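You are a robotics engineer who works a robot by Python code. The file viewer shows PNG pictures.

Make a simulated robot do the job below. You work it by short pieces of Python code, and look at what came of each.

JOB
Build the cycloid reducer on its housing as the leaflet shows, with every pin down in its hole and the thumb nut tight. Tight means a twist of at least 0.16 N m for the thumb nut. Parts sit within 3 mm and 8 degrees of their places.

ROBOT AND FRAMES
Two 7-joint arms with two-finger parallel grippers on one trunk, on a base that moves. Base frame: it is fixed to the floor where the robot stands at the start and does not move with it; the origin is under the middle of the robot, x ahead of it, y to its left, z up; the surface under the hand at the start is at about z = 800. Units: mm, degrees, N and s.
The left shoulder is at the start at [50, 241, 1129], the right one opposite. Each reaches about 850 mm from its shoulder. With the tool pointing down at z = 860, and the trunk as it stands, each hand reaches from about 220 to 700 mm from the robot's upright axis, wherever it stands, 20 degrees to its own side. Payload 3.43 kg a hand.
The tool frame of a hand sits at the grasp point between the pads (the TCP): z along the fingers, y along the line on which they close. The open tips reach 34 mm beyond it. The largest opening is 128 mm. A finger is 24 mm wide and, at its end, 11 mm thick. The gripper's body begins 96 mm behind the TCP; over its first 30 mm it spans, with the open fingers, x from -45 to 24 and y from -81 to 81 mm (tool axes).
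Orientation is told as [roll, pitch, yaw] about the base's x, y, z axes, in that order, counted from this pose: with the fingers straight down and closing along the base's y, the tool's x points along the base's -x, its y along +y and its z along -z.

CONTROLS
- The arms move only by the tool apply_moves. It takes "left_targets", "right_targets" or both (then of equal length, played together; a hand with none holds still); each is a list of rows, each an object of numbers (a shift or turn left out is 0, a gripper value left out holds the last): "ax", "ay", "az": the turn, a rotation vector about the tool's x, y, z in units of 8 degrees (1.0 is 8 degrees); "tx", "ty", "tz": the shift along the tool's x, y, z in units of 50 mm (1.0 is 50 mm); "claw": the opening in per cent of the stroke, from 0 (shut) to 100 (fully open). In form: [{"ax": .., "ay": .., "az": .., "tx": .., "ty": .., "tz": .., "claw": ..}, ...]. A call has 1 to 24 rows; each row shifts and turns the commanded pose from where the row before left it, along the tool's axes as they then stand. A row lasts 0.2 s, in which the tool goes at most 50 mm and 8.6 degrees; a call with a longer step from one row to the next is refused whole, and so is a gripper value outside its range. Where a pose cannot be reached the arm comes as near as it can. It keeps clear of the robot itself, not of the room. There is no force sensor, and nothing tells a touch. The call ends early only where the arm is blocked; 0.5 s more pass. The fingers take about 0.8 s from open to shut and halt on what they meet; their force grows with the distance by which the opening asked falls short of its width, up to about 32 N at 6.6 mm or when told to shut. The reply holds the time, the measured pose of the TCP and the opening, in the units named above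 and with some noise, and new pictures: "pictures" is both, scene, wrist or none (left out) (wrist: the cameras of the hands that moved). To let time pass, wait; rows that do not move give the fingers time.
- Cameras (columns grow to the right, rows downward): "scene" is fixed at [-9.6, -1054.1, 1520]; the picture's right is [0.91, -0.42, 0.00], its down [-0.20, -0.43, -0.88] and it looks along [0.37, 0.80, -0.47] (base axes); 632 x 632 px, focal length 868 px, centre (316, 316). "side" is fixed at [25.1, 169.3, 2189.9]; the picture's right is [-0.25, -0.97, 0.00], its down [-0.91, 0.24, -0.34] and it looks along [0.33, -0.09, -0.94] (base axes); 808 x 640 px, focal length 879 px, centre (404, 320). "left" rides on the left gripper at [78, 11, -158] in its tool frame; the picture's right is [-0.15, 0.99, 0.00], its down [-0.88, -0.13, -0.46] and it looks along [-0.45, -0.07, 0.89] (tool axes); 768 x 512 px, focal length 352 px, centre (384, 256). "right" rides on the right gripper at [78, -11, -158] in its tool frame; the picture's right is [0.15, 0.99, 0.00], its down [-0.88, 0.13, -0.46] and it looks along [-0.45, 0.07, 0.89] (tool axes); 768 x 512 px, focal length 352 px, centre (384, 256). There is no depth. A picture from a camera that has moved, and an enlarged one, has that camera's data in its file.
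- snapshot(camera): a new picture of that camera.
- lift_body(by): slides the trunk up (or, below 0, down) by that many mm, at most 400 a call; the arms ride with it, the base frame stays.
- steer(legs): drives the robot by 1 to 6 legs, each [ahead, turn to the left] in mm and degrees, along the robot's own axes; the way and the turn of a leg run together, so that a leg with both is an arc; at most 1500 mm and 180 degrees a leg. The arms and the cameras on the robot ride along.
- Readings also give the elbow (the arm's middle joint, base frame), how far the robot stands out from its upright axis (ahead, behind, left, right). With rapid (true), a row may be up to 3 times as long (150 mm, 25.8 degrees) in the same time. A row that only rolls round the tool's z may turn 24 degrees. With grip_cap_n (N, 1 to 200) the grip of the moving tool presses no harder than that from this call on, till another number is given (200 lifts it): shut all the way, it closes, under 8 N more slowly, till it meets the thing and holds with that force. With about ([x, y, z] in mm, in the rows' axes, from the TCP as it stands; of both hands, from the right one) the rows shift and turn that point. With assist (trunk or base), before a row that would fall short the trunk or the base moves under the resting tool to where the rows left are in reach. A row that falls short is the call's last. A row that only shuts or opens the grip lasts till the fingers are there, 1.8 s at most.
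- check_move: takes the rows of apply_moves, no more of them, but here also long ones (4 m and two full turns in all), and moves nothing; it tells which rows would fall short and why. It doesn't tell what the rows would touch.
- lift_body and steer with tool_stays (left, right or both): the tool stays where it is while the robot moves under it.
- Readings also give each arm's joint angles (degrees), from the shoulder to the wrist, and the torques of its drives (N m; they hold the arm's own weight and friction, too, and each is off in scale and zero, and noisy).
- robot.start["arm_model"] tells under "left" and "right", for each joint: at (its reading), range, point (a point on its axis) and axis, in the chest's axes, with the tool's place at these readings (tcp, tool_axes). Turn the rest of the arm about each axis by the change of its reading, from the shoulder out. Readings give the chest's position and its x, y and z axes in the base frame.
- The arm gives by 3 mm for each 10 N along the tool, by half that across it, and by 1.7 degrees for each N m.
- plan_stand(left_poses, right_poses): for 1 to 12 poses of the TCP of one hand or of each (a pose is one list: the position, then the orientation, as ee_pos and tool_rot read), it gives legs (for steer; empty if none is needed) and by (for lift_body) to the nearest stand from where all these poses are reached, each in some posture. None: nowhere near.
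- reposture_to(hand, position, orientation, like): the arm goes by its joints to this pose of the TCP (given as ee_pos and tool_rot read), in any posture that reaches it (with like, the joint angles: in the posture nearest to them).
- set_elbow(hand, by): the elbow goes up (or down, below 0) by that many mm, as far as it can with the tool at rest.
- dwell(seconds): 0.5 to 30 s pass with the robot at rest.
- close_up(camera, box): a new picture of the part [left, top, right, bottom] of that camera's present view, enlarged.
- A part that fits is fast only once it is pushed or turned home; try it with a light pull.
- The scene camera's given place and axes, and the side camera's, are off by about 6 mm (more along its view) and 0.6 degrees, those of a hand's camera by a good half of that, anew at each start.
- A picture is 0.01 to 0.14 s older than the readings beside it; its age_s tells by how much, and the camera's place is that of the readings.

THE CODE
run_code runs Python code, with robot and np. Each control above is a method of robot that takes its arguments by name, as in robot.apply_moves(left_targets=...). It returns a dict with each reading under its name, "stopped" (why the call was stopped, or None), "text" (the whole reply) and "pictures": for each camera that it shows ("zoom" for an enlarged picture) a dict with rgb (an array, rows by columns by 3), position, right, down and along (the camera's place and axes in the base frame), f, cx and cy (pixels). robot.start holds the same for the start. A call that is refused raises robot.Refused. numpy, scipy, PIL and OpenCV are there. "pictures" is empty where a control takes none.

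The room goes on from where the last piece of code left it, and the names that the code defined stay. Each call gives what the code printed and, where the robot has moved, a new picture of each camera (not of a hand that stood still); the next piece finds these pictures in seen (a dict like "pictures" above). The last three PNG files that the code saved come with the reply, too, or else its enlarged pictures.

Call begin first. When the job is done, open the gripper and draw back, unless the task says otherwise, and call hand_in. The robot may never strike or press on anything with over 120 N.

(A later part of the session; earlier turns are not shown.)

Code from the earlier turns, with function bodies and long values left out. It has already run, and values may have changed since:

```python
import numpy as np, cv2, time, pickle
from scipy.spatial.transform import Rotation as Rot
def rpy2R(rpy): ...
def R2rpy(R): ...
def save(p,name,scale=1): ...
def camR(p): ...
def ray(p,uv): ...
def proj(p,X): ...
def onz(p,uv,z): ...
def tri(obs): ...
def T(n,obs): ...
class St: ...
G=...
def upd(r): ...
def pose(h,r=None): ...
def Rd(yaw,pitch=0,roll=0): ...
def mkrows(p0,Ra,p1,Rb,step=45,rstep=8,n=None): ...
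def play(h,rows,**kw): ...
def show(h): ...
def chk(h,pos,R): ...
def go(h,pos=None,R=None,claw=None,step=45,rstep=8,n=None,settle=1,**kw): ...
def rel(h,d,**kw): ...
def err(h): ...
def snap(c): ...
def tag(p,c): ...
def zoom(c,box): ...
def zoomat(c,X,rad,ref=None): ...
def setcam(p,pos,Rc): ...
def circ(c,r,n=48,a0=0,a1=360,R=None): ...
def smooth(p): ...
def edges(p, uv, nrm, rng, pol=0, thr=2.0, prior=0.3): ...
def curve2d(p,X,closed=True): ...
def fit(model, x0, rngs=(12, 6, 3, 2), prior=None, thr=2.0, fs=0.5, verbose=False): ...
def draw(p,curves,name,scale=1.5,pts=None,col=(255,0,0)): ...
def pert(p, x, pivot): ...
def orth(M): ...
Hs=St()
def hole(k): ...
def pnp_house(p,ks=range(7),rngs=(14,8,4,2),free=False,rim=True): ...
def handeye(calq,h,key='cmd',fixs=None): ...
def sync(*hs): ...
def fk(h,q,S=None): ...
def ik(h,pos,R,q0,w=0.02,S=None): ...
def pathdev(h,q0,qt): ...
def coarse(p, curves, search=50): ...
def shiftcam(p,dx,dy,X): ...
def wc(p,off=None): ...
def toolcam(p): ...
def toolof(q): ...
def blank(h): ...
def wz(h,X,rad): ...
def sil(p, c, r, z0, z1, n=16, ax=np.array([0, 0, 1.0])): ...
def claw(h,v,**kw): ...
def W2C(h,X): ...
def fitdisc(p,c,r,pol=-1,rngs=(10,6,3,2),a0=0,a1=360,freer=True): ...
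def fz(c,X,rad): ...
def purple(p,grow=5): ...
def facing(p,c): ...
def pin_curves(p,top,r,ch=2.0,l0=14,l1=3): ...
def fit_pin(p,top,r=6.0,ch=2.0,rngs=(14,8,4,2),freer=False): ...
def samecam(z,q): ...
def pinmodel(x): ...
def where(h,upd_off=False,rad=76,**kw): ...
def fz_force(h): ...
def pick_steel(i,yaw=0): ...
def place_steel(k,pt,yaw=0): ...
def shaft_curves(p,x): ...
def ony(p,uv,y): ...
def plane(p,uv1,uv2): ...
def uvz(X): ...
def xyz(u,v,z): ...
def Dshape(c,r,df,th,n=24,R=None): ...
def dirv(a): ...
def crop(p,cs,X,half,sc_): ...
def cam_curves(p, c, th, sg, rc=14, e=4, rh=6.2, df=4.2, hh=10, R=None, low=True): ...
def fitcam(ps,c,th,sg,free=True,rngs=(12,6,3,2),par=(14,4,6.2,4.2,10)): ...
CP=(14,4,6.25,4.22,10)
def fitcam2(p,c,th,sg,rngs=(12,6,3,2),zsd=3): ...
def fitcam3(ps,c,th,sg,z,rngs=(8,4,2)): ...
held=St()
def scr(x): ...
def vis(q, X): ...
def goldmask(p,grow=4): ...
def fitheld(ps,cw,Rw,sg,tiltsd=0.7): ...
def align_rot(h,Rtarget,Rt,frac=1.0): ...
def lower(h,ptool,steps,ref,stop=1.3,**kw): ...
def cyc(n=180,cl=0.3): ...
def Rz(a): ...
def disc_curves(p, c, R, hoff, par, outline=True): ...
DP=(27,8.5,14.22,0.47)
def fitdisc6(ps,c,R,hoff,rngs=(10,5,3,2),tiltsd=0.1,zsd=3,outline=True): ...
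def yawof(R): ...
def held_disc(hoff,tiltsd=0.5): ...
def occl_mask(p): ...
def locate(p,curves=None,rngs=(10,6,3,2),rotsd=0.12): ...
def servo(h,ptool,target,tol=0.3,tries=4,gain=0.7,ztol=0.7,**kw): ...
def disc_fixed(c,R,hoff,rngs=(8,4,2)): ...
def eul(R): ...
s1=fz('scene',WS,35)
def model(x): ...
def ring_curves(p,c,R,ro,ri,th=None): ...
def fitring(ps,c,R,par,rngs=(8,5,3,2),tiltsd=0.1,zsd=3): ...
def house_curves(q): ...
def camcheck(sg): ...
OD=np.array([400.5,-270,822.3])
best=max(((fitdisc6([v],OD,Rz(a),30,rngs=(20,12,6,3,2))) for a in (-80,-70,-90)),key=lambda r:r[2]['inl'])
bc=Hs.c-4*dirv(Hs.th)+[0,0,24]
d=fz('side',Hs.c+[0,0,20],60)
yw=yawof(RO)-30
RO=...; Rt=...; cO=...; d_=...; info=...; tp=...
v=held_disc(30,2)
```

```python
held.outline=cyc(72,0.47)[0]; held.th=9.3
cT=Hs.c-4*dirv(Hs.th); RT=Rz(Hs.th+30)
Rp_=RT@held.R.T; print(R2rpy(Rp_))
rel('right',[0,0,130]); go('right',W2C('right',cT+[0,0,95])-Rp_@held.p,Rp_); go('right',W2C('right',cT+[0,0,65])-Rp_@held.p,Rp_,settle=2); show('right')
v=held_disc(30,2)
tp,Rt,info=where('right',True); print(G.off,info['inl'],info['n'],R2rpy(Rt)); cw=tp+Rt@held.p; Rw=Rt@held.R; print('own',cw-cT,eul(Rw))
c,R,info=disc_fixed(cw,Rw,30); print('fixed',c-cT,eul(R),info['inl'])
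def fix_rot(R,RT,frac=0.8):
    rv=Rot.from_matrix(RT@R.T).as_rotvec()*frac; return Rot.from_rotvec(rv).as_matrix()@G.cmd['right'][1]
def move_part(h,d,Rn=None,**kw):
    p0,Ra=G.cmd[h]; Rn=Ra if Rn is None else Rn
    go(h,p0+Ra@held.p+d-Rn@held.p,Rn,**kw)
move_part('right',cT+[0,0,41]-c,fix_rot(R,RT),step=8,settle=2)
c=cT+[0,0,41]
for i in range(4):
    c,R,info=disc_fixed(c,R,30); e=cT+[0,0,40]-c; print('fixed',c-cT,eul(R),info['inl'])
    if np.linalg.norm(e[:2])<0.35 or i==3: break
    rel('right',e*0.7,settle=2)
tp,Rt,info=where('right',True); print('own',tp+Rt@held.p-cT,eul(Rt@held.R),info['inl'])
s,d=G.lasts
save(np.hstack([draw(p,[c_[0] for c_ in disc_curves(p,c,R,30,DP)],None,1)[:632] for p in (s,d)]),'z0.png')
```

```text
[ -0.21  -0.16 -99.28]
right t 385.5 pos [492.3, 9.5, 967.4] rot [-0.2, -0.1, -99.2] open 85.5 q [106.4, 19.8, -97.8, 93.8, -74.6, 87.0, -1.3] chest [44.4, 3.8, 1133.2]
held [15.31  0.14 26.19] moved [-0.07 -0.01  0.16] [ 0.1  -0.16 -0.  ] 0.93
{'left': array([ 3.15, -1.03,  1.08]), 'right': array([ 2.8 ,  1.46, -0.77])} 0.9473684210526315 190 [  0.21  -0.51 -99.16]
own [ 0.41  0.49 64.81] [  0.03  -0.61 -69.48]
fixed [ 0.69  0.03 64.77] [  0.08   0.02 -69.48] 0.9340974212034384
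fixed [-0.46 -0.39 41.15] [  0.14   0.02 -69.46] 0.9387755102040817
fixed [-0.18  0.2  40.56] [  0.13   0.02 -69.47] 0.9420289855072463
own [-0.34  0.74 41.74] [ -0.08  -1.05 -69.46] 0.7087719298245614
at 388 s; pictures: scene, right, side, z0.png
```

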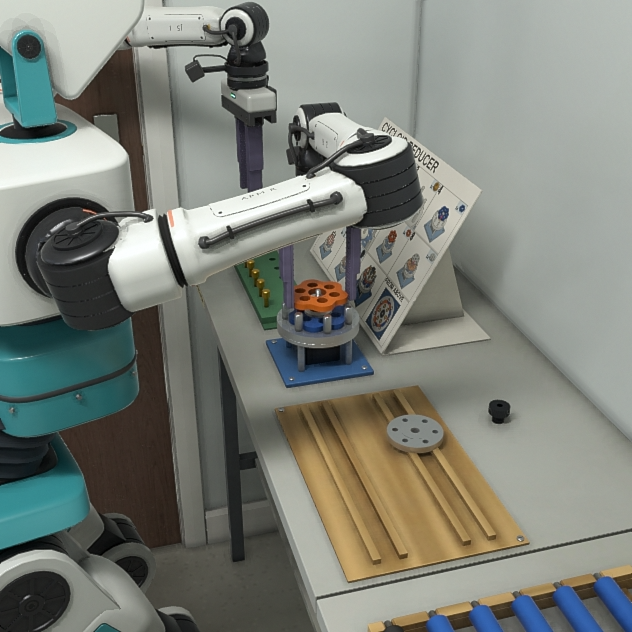

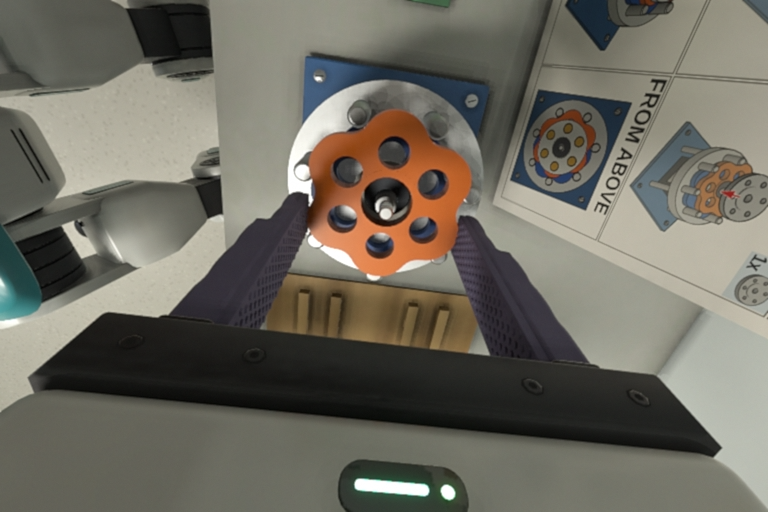

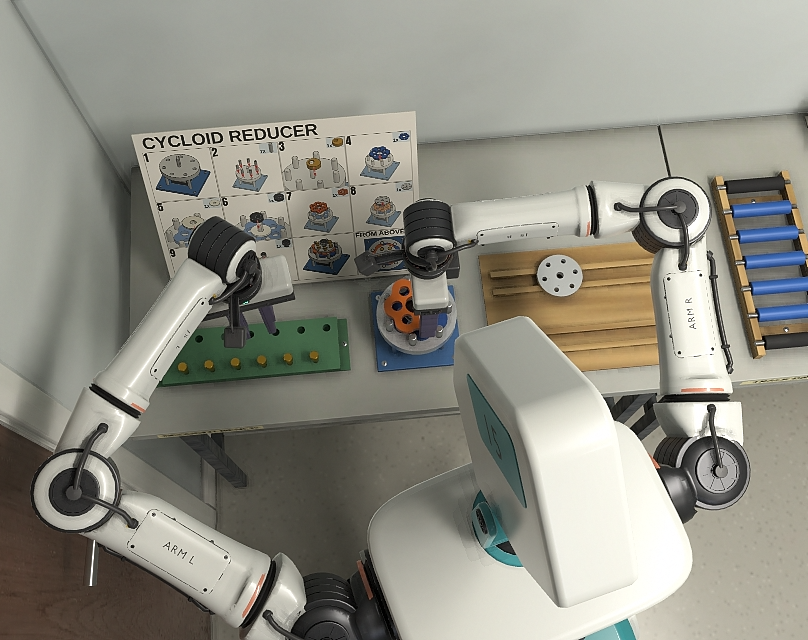

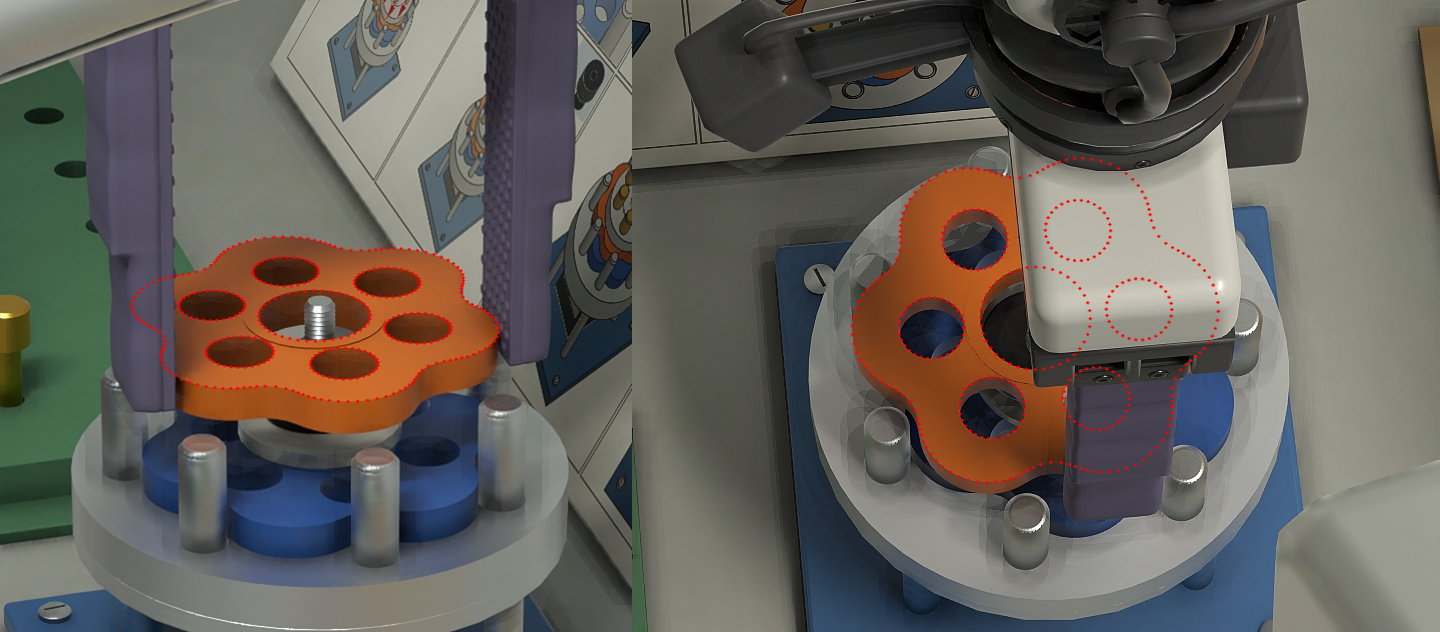

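```python
z0=c[2]-G.cmd['right'][0][2]
for dz in [2.5,1.5,1.5,1.2,1.2,1.5,2.5,3,1.5,1.2,1.2]:
    e=(cT-c)*[1,1,0]; e=e*0.5 if (np.linalg.norm(e)>0.35 and c[2]-cT[2]>33) else e*0
    rel('right',e+[0,0,-dz],settle=2); c,R,info=disc_fixed(c-[0,0,dz*0.7],R,30); lag=c[2]-G.cmd['right'][0][2]-z0
    print(c-cT,eul(R),round(info['inl'],2),'lag',round(lag,2),G.S['right_joint torques'][:4])
    if lag>1.4: break
s,d=G.lasts
save(np.hstack([draw(p,[c_[0] for c_ in disc_curves(p,c,R,30,DP)],None,1)[:632] for p in (s,d)]),'z0.png')
```

```text
[ 0.04  0.19 37.38] [  0.13   0.02 -69.5 ] 0.93 lag -0.67 [14.05, 0.39, 6.44, -0.48]
[-0.05  0.24 36.06] [  0.1    0.01 -69.49] 0.94 lag -0.5 [13.92, 0.87, 6.31, -0.47]
[ 0.    0.22 34.26] [  0.11   0.01 -69.47] 0.95 lag -0.79 [13.61, 0.2, 6.37, -1.14]
[-0.01  0.21 32.97] [  0.12   0.02 -69.48] 0.94 lag -0.89 [14.07, 0.91, 6.14, -0.82]
[-0.02  0.17 31.72] [  0.11   0.02 -69.48] 0.94 lag -0.94 [13.72, 0.78, 5.73, -0.86]
[-0.71  0.4  30.5 ] [  0.15  -0.   -69.53] 0.94 lag -0.66 [13.34, 0.68, 6.19, -1.37]
[-0.69  0.31 28.11] [  0.08  -0.   -69.48] 0.94 lag -0.55 [13.73, 1.37, 6.11, -0.71]
[-0.55  0.14 24.94] [  0.08  -0.02 -69.51] 0.93 lag -0.72 [13.58, 0.8, 6.24, -0.66]
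[-0.63  0.15 23.64] [  0.1   -0.02 -69.5 ] 0.9 lag -0.52 [13.92, 0.74, 6.42, -0.77]
[-0.56  0.17 23.54] [  0.11   0.01 -69.5 ] 0.9 lag 0.58 [12.92, 0.85, 5.32, -0.81]
[-0.57  0.17 23.53] [  0.11   0.04 -69.51] 0.9 lag 1.78 [12.18, 0.38, 4.69, -0.55]
at 395 s; pictures: scene, right, side, z0.png
```

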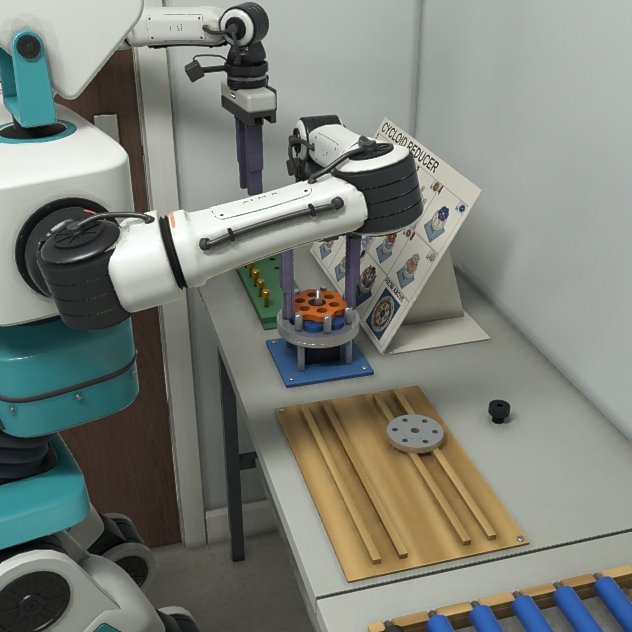

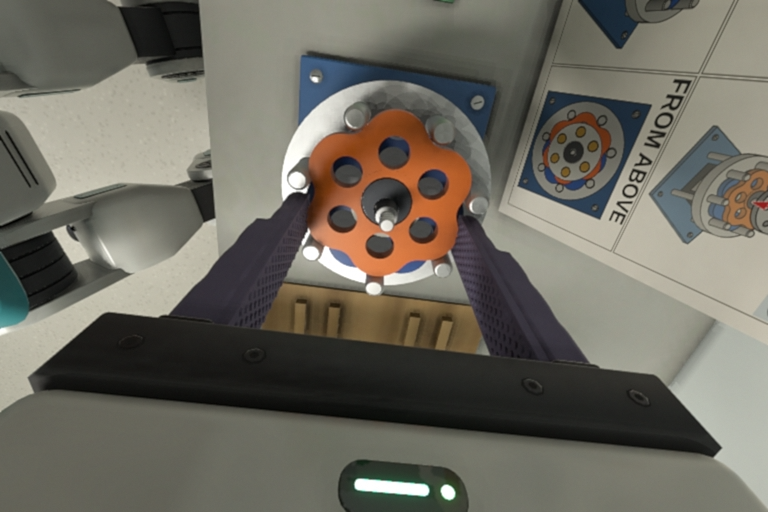

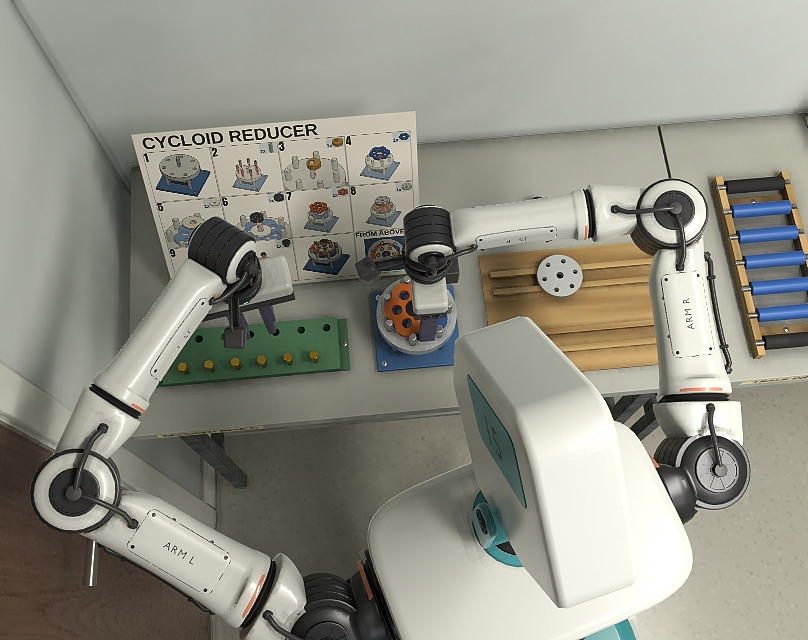

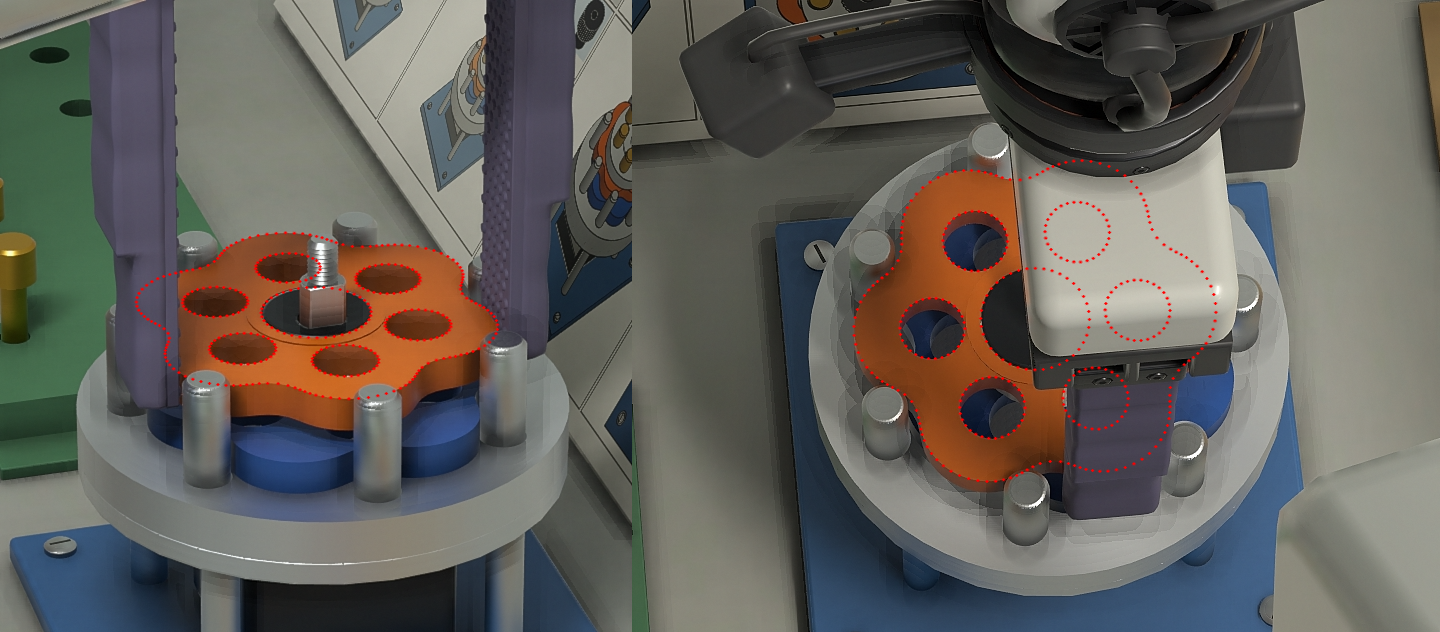

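```python
rel('right',[0,0,2.0]); print(claw('right',73)); rel('right',[0,0,20],step=7); rel('right',[0,0,70]); held.outline=None
OP=np.array([533,-240,823.])
go('right',[520,-200,1000],Rd(-99.6),claw=70); go('right',W2C('right',[OP[0],OP[1],900]),settle=2); show('right')
c,R,info=disc_fixed(c,R,30); print('orange',c-cT,eul(R),info['inl']); Hs.orange=(c,R)
dO=G.lasts[1]
v=wz('right',OP,45); v['mask']=purple(v); s1=fz('scene',OP,45); s1['mask']=purple(s1)
save(np.vstack([np.hstack([v['rgb'],s1['rgb'][60:572]]),np.hstack([draw(dO,[c_[0] for c_ in disc_curves(dO,c,R,30,DP)],None,1)[:632,20:788],G.lasts[0]['rgb']])]),'z0.png')
```

```text
93.8
!! off right [ 4.5   1.56 -2.06] [-0.07  0.21  0.5 ] None
time: 401.8
left_ee_pos: [480.5, 259.4, 1039.3]
left_tool_rot: [0.1, 0.0, 0.0]
left_opening: 25.6
left_joint angles: [118.7, 40.9, -103.3, 95.7, -68.2, 93.9, -133.8]
left_joint torques: [11.92, -1.49, 5.51, -2.11, -0.05, 0.02, 0.01]
left_elbow: [256.6, 464.1, 1247.5]
right_ee_pos: [535.1, -240.1, 897.1]
right_tool_rot: [-0.2, -0.1, -99.1]
right_opening: 89.4
right_joint angles: [100.2, 57.9, -103.
Traceback (most recent call last):
  File "code72", line 3, in <module>
    go('right',[520,-200,1000],Rd(-99.6),claw=70); go('right',W2C('right',[OP[0],OP[1],900]),settle=2); show('right')
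                                                   ~~^^^^^^^^^^^^^^^^^^^^^^^^^^^^^^^^^^^^^^^^^^^^^^^^^
RuntimeError: move fell short
at 402 s; pictures: scene, right, side
```

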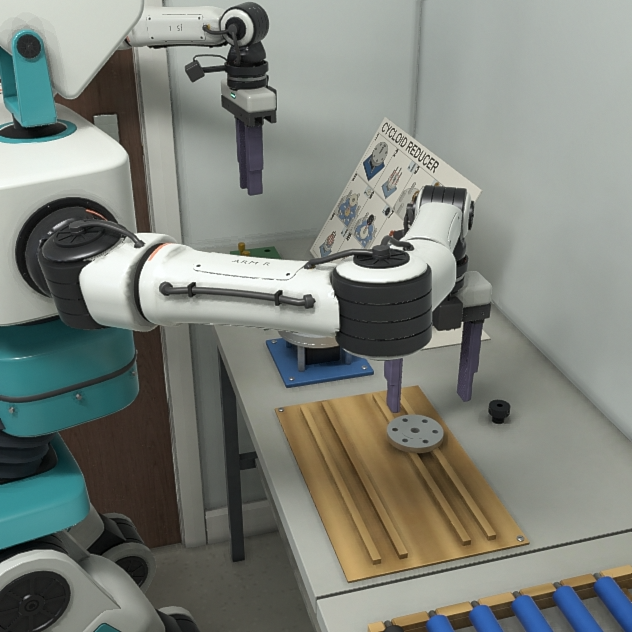

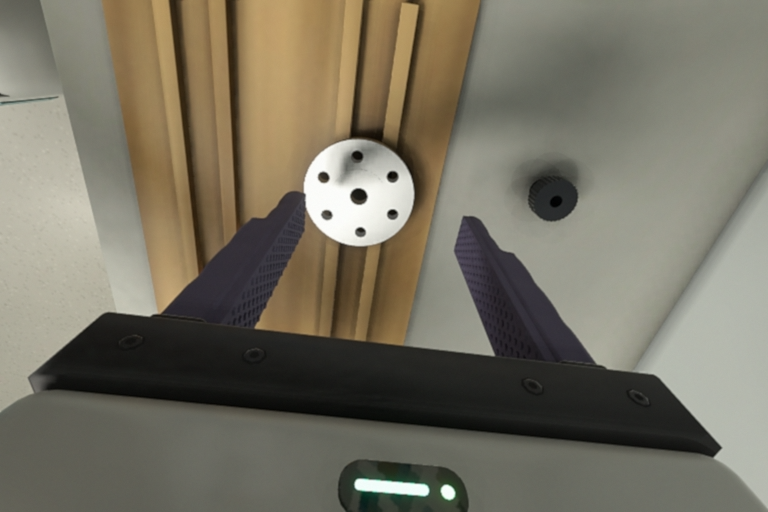

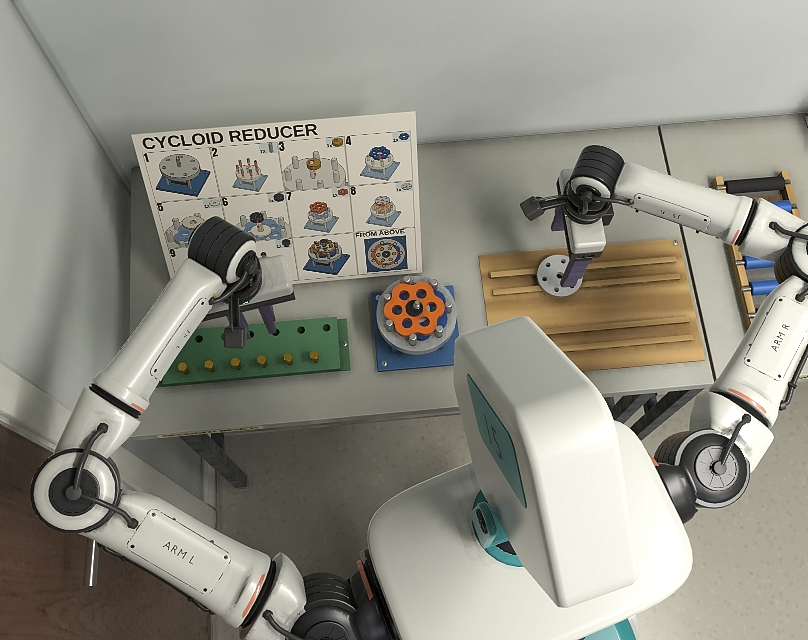

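```python
r=upd(robot.set_elbow(hand='right',by=70)); sync('right'); G.off['right']=np.zeros(3); print(G.S['right_elbow'])
OP=np.array([516,-240,823.])
go('right',[OP[0],OP[1],900],Rd(-99.6),settle=2); show('right')
c,R,info=disc_fixed(c,R,30); print('orange',c-cT,eul(R),info['inl']); Hs.orange=(c,R)
dO=G.lasts[1]
v=wz('right',OP,45); v['mask']=purple(v); s1=fz('scene',OP,45); s1['mask']=purple(s1)
save(np.vstack([np.hstack([v['rgb'],s1['rgb'][60:572]]),np.hstack([draw(dO,[c_[0] for c_ in disc_curves(dO,c,R,30,DP)],None,1)[:632,20:788],G.lasts[0]['rgb']])]),'z0.png')
```

```text
[332.9, -434.1, 1231.5]
right t 404.0 pos [515.7, -239.1, 899.1] rot [-0.1, 0.0, -99.7] open 89.4 q [122.7, 54.3, -131.2, 107.7, -75.8, 72.0, -29.1] chest [44.7, 3.6, 1129.9]
orange [-0.55  0.2  23.52] [  0.    -0.01 -69.54] 0.9498861047835991
at 404 s; pictures: scene, right, side, z0.png
```

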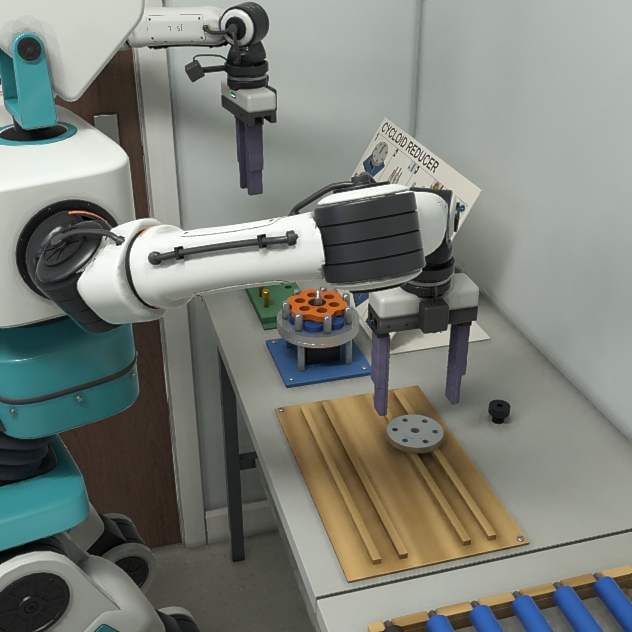

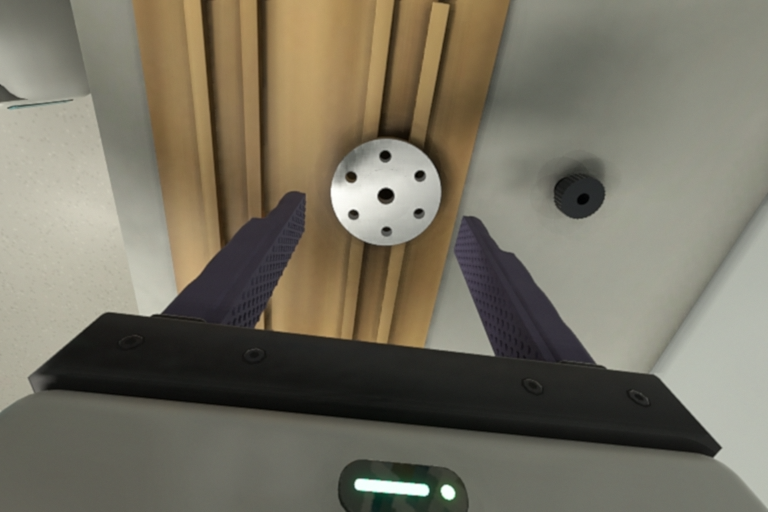

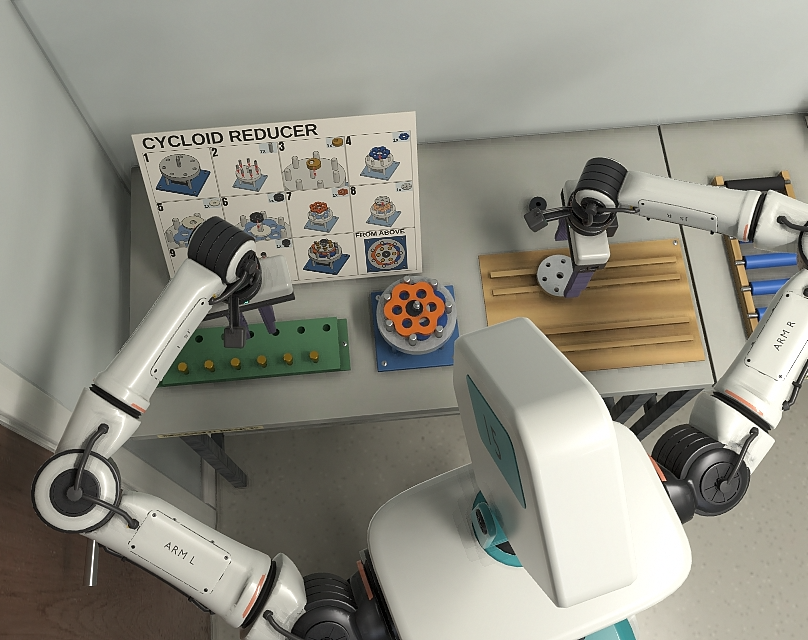

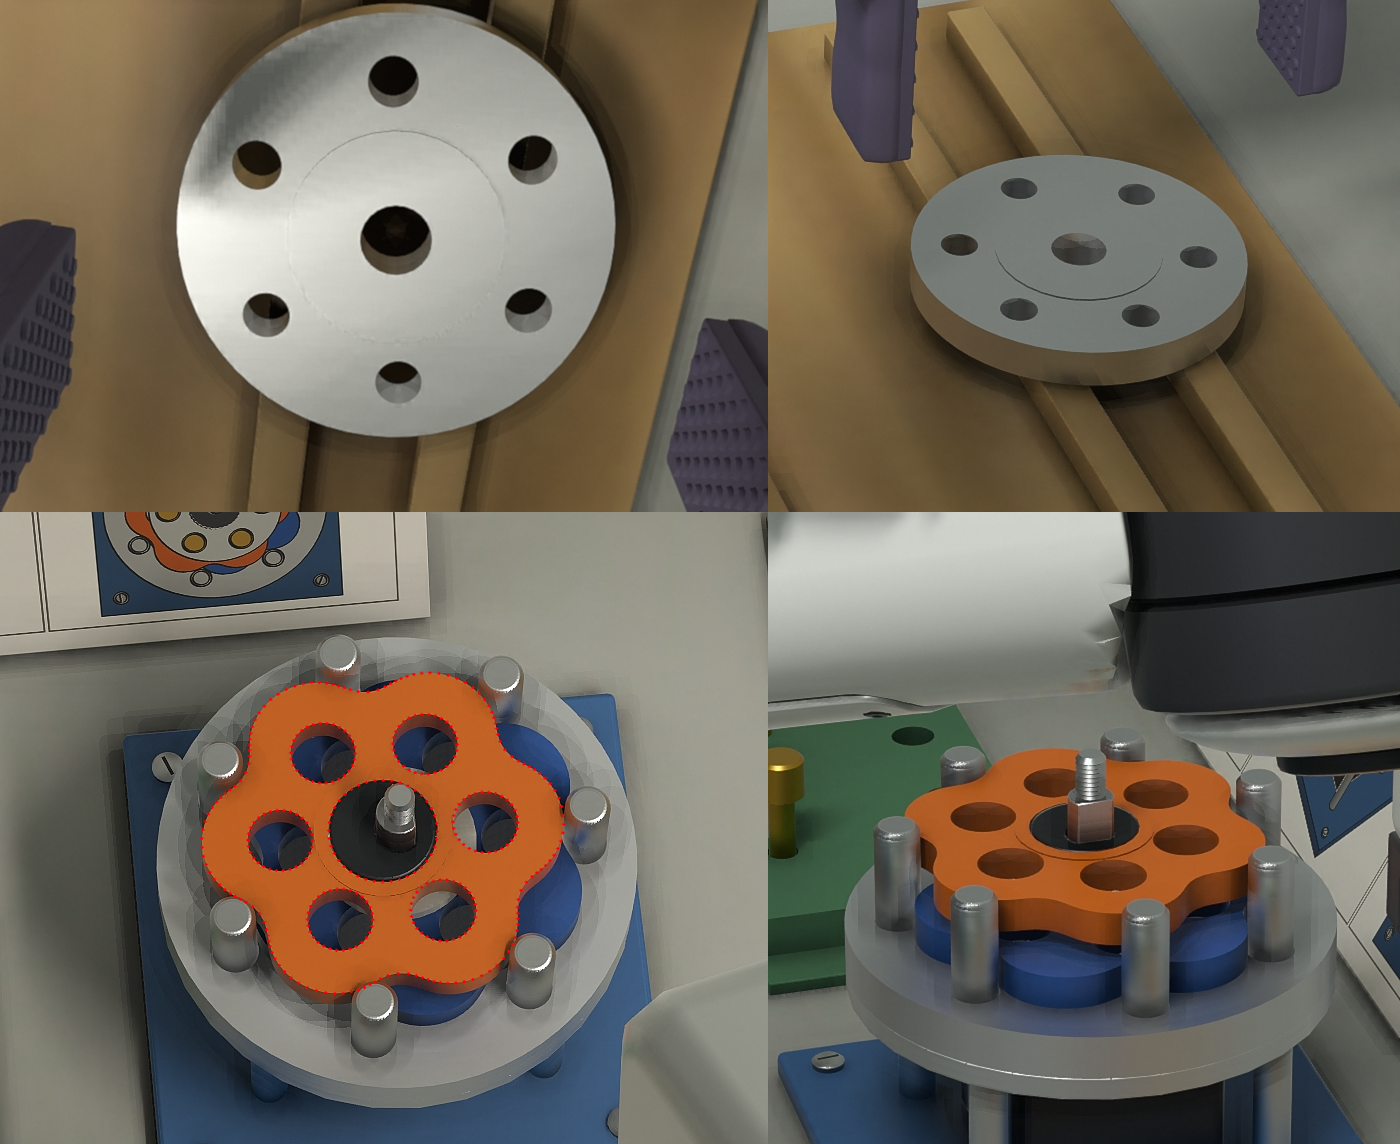

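```python
def plate_curves(p,c,R,par):
    Rc_,rh,rc,ro=par
    out=[(circ(c+R@(Rc_*dirv(60*k)),rh,24,R=R),True,1) for k in range(6)]
    out.append((circ(c+0.4*R[:,2],rc,30,R=R),True,1))
    v_=R.T@(p['position']-c); a=np.degrees(np.arctan2(v_[1],v_[0]))
    out.append((circ(c,ro,70,a+70,a+290,R),False,0))
    return out
X,e=tri([(v,(396,239)),(s1,(311,309))]); h1=onz(v,(398,383),X[2]); a0=np.degrees(np.arctan2(*(h1-X)[[1,0]])); print(X,e,a0,np.linalg.norm(h1-X))
def model(x):
    q=dict(s1); q['cx']=s1['cx']+x[7]; q['cy']=s1['cy']+x[8]
    a=facing(q,x[:3])
    return [(p,*c_) for p in (v,q) for c_ in plate_curves(p,x[:3],Rz(x[3]),(27,*x[4:7]))]+[(q,circ(x[:3]-[0,0,x[9]],x[6],30,a-70,a+70),False,0)]
x,info=fit(model,[*X,a0,4.2,6.2,38,0,0,9],(8,4,2)); print(x,info['inl'],info['med'])
PP=(27,*x[4:7]); cP=x[:3].copy(); RP=Rz(x[3])
def fitplate(ps,c,R,rngs=(10,5,3,2),tiltsd=0.1,zsd=3):
    def pose_(x): return x[:3],Rot.from_rotvec(np.radians(x[3:6])).as_matrix()@R
    def model(x): return [(p,*c_) for p in ps for c_ in plate_curves(p,*pose_(x),PP)]
    x,info=fit(model,[*c,0,0,0],rngs,prior=lambda x:np.r_[x[3:5]/tiltsd,(x[2]-c[2])/zsd],fs=0.4)
    return (*pose_(x),info)
yw=yawof(RP)
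go('right',cP+[0,0,34+8],Rd(yw),step=20,settle=2)
v=wz('right',cP,45); v['mask']=purple(v); cP,RP,info=fitplate([v],cP,RP); tp,Rt=toolof(v); print(cP,yawof(RP),info['inl'],Rt.T@(cP-tp))
go('right',cP+[0,0,34-4.5],Rd(yw),step=6,settle=2)
for i in range(3):
    v=wz('right',cP,45); v['mask']=purple(v); cP,RP,info=fitplate([v],cP,RP); tp,Rt=toolof(v); d_=Rt.T@(cP-tp); print(cP,yawof(RP),info['inl'],d_)
    e=d_-[0,0.1,29.6]
    if np.linalg.norm(e)<0.6 or i==2: break
    rel('right',Rt@e*0.7,settle=2)
s=fz('scene',cP,55)
save(np.hstack([draw(v,[c_[0] for c_ in plate_curves(v,cP,RP,PP)],None,1),s['rgb'][60:572]]),'z0.png')
```

```text
[ 517.51 -236.96  822.17] [0.7328875356565451, 0.7328875356566493] -89.46300272060087 27.70839880053595
[ 518.15 -237.14  823.29  -90.65    4.17    6.18   38.01   -6.54    6.51    9.05] 1.0 0.09335159855764688
[ 519.05 -237.08  823.31] -90.679818873364 0.99581589958159 [ 0.22  0.9  41.98]
[ 518.34 -236.38  823.8 ] -90.63623867872298 0.9957983193277311 [ 0.79 -0.71 29.01]
[ 518.68 -236.31  824.06] -90.63224268251349 0.9916317991631799 [ 0.31  0.19 29.16]
at 407 s; pictures: scene, right, side, z0.png
```

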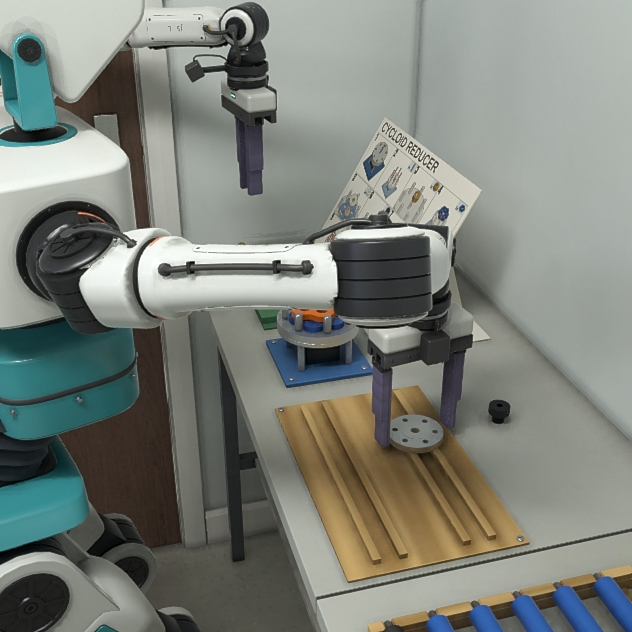

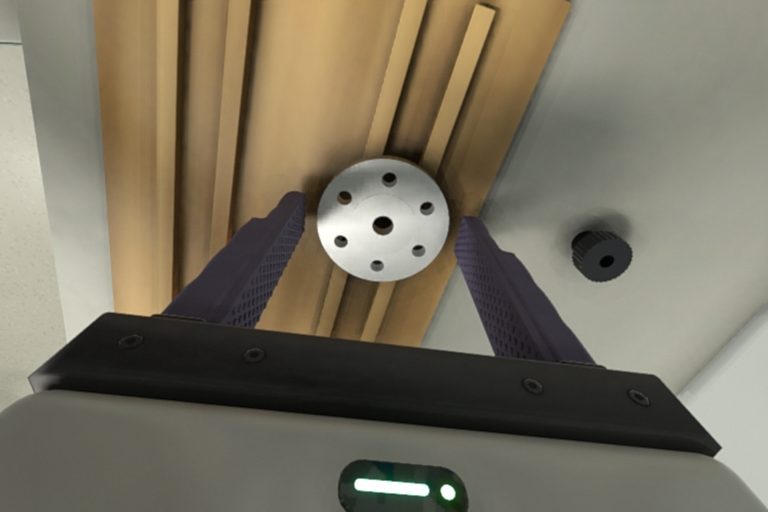

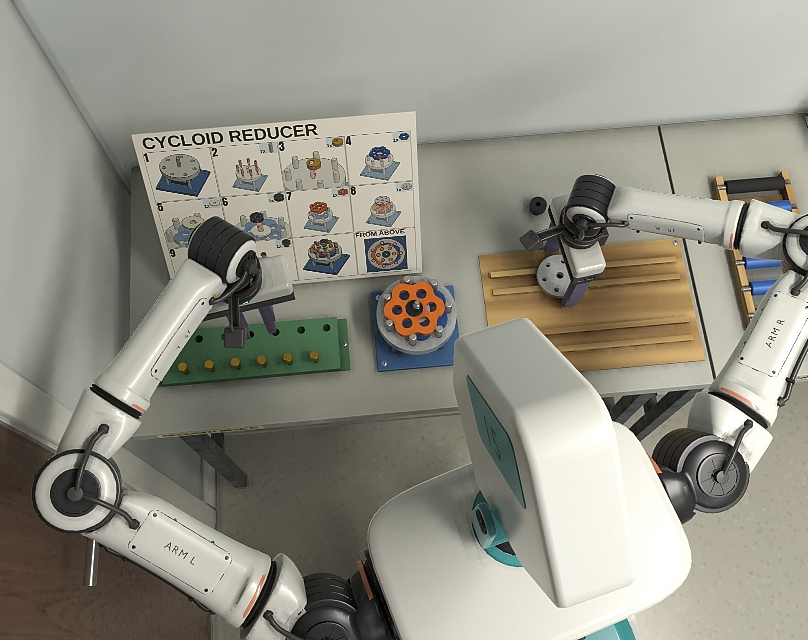

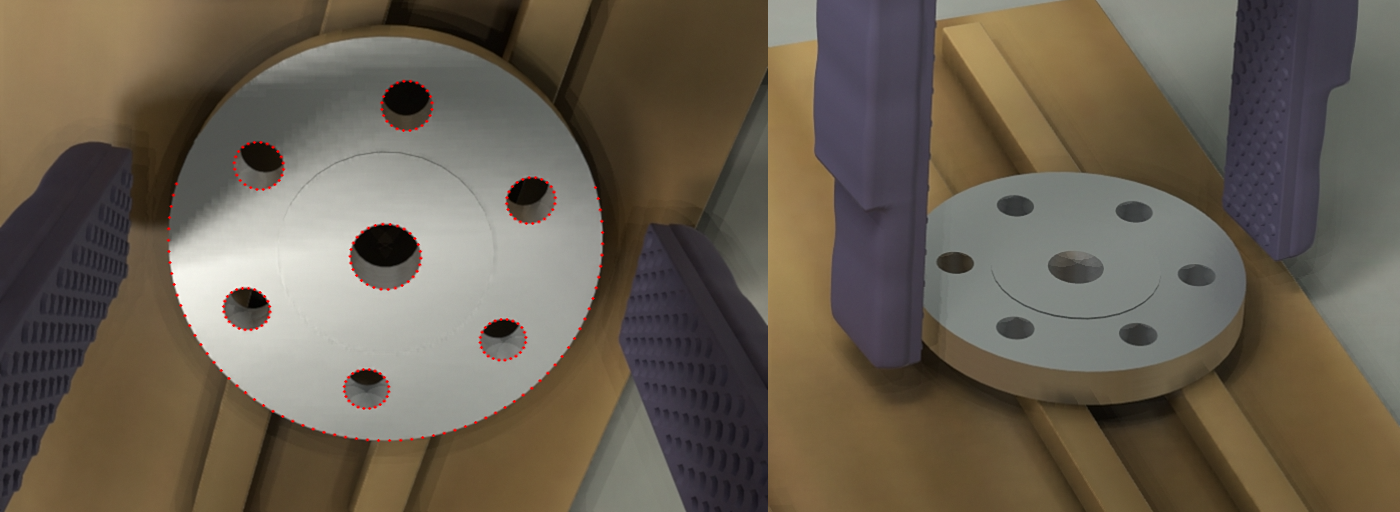

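```python
rel('right',[0,0,0.6],settle=2); print(claw('right',0))
held.p=d_*[1,0,1]+[0,0,0.5]; held.R=Rt.T@RP; held.outline=circ([0,0,0],38,60); held.th=9
def held_plate(tiltsd=2):
    v=toolcam(zoomat('right',held.p,45,toolcam(blank('right')))); v['mask']=purple(v)
    p,R,info=fitplate([v],held.p,held.R,tiltsd=tiltsd); 
    print('held',p,'moved',p-held.p,np.degrees(Rot.from_matrix(R@held.R.T).as_rotvec()),round(info['inl'],2))
    held.p,held.R=p,R; return v
def plate_fixed(c,R,rngs=(8,4,2)):
    s=fz('scene',c,56); d=fz('side',c,56)
    for p in (s,d): p['mask']=purple(p,3)
    c1,R1,info=fitplate([s,d],c,R,rngs,tiltsd=1.0,zsd=10); G.lasts=(s,d)
    return c1,R1,info
v=held_plate(); rel('right',[0,0,15],step=5,settle=2); v=held_plate()
RT=Rz(Hs.th); Rp_=RT@held.R.T; print(R2rpy(Rp_)); cT=Hs.c.copy()
rel('right',[0,0,130]); go('right',cT+[0,0,95]-Rp_@held.p,Rp_); go('right',cT+[0,0,68]-Rp_@held.p,Rp_,settle=2); show('right')
v=held_plate()
Hs.discs=[(*Hs.orange,30)]; Hs.washer=False; Hs.pinl=5
tp,Rt,info=where('right',True,rngs=(16,10,6,3,2)); print(G.off,info['inl'],info['n'],R2rpy(Rt)); cw=tp+Rt@held.p; Rw=Rt@held.R; print('own',cw-cT,eul(Rw))
c,R,info=plate_fixed(cw,Rw); print('fixed',c-cT,eul(R),info['inl'])
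s,d=G.lasts
save(np.hstack([draw(p,[c_[0] for c_ in plate_curves(p,c,R,PP)],None,1)[:632] for p in (s,d)]),'z0.png')
```

```text
75.3
held [ 0.36  0.01 30.2 ] moved [0.04 0.01 0.54] [0.12 0.01 0.02] 0.99
held [ 0.38 -0.01 30.22] moved [ 0.02 -0.01  0.02] [-0.02 -0.02 -0.01] 0.98
[  0.14  -0.33 -99.97]
right t 414.5 pos [492.5, 19.3, 972.2] rot [0.2, -0.3, -100.0] open 75.3 q [117.2, 15.4, -110.5, 91.9, -63.8, 78.0, -4.2] chest [44.6, 3.1, 1130.0]
held [ 0.34 -0.01 30.3 ] moved [-0.04 -0.    0.08] [ 0.02 -0.1   0.  ] 1.0
{'left': array([ 3.15, -1.03,  1.08]), 'right': array([-0.54, -1.02, -3.2 ])} 0.7591623036649214 382 [   0.24   -0.39 -100.06]
own [-0.5  -1.1  64.72] [  0.08  -0.16 -99.7 ]
fixed [-0.38 -1.21 64.53] [ -0.    -0.11 -99.59] 0.9163987138263665
at 415 s; pictures: scene, right, side, z0.png
```

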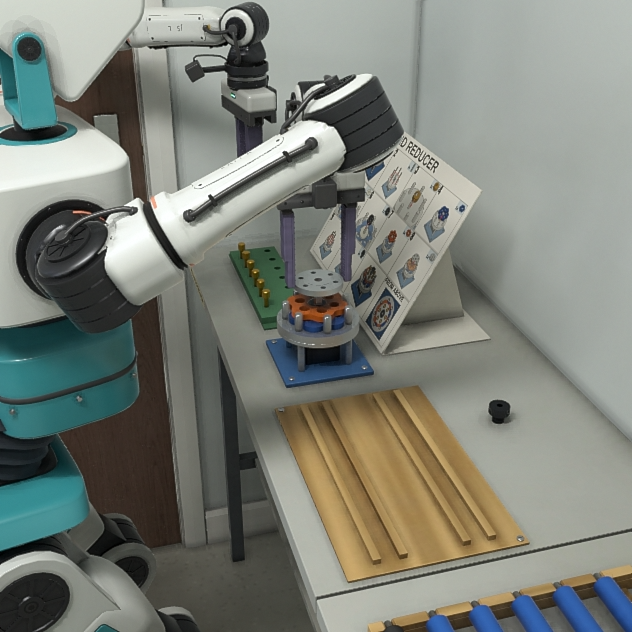

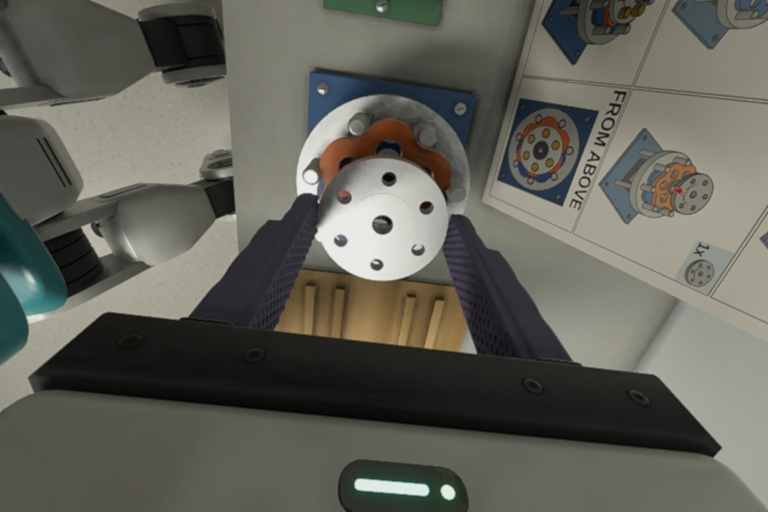

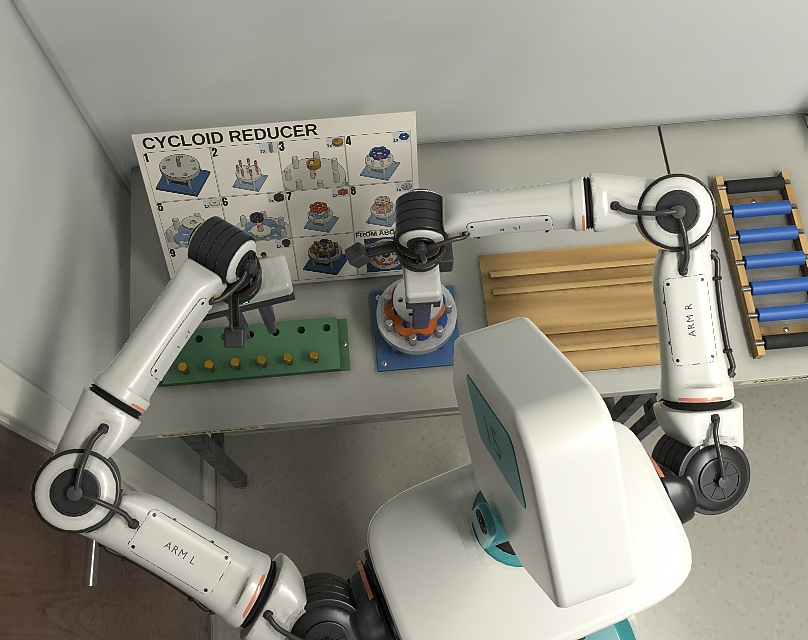

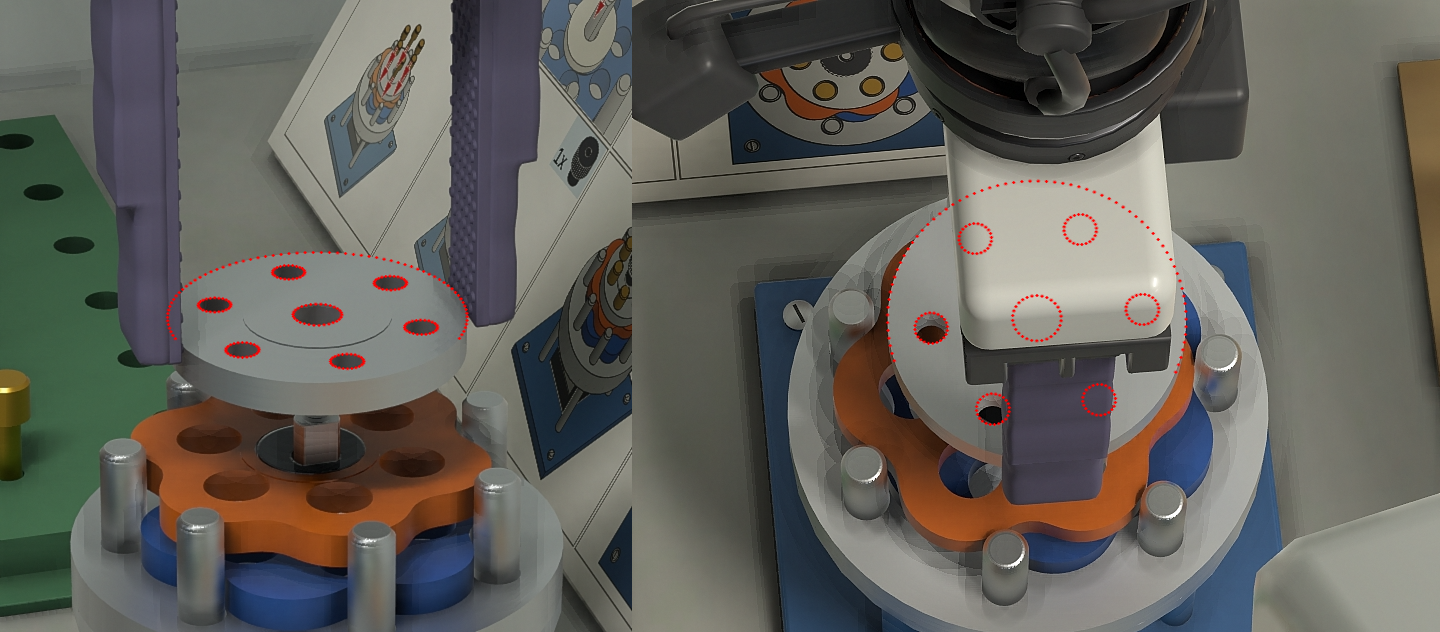

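```python
rel('right',cT+[0,0,59]-c,settle=2); c=cT+[0,0,59]; c,R,info=plate_fixed(c,R); print(c-cT,eul(R))
z0=c[2]-G.cmd['right'][0][2]
for dz in [4,4,3]:
    e=(cT-c)*[0.6,0.6,0]; rel('right',e+[0,0,-dz],settle=2); c,R,info=plate_fixed(c-[0,0,dz],R); lag=c[2]-G.cmd['right'][0][2]-z0; print(c-cT,eul(R),round(lag,2))
    assert lag<1.6
for i in range(4):
    e=cT+[0,0,47]-c
    if np.linalg.norm(e[:2])<0.3: break
    rel('right',e*0.6,settle=2); c,R,info=plate_fixed(c,R); print(' fix',c-cT,eul(R))
z0=c[2]-G.cmd['right'][0][2]
for dz in [1.5,1.2,1.2,1.5,3,3,1.5,1.2,1.2,1]:
    rel('right',[0,0,-dz],settle=2); c,R,info=plate_fixed(c-[0,0,dz*0.7],R); lag=c[2]-G.cmd['right'][0][2]-z0
    print(c-cT,eul(R),round(info['inl'],2),'lag',round(lag,2),G.S['right_joint torques'][:4])
    if lag>1.4: break
s,d=G.lasts
save(np.hstack([draw(p,[c_[0] for c_ in plate_curves(p,c,R,PP)],None,1)[:632] for p in (s,d)]),'z0.png')
```

```text
[ 0.37  0.27 59.45] [  0.01  -0.06 -99.58]
[ 0.42  0.07 55.71] [  0.01  -0.09 -99.6 ] 0.26
[-0.39  0.47 52.25] [  0.05  -0.06 -99.64] 0.81
[ 0.57  0.06 48.84] [  0.01  -0.05 -99.61] 0.39
 fix [ 0.56  0.05 48.41] [  0.01  -0.07 -99.6 ]
 fix [-0.33 -0.26 47.13] [ -0.01  -0.08 -99.62]
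 fix [-0.43 -0.18 47.08] [ -0.02  -0.09 -99.6 ]
 fix [-0.42 -0.18 47.11] [ -0.01  -0.09 -99.6 ]
[-0.33 -0.23 45.68] [  0.01  -0.08 -99.62] 0.93 lag 0.07 [14.12, 1.41, 5.9, -2.03]
[-0.38 -0.17 44.15] [ -0.01  -0.06 -99.58] 0.91 lag -0.26 [14.05, 1.23, 5.61, -2.58]
[-0.14 -0.1  43.17] [  0.03  -0.08 -99.58] 0.92 lag -0.03 [14.17, 1.89, 5.79, -2.18]
[-0.18 -0.27 41.68] [  0.02  -0.08 -99.63] 0.93 lag -0.02 [13.95, 1.25, 5.69, -1.96]
[-0.1  -0.25 38.5 ] [  0.01  -0.07 -99.6 ] 0.93 lag -0.2 [14.15, 0.93, 5.29, -2.3]
[-0.09 -0.19 35.69] [  0.01  -0.06 -99.59] 0.92 lag -0.02 [13.72, 1.18, 5.55, -2.16]
[-0.03 -0.21 33.9 ] [  0.03  -0.07 -99.61] 0.91 lag -0.3 [14.45, 1.17, 5.84, -2.12]
[-0.01 -0.17 33.5 ] [  0.03  -0.02 -99.61] 0.91 lag 0.5 [12.77, 0.91, 5.34, -2.21]
[-0.   -0.17 33.5 ] [  0.03  -0.01 -99.61] 0.91 lag 1.7 [12.68, 0.97, 4.72, -1.65]
at 427 s; pictures: scene, right, side, z0.png
```

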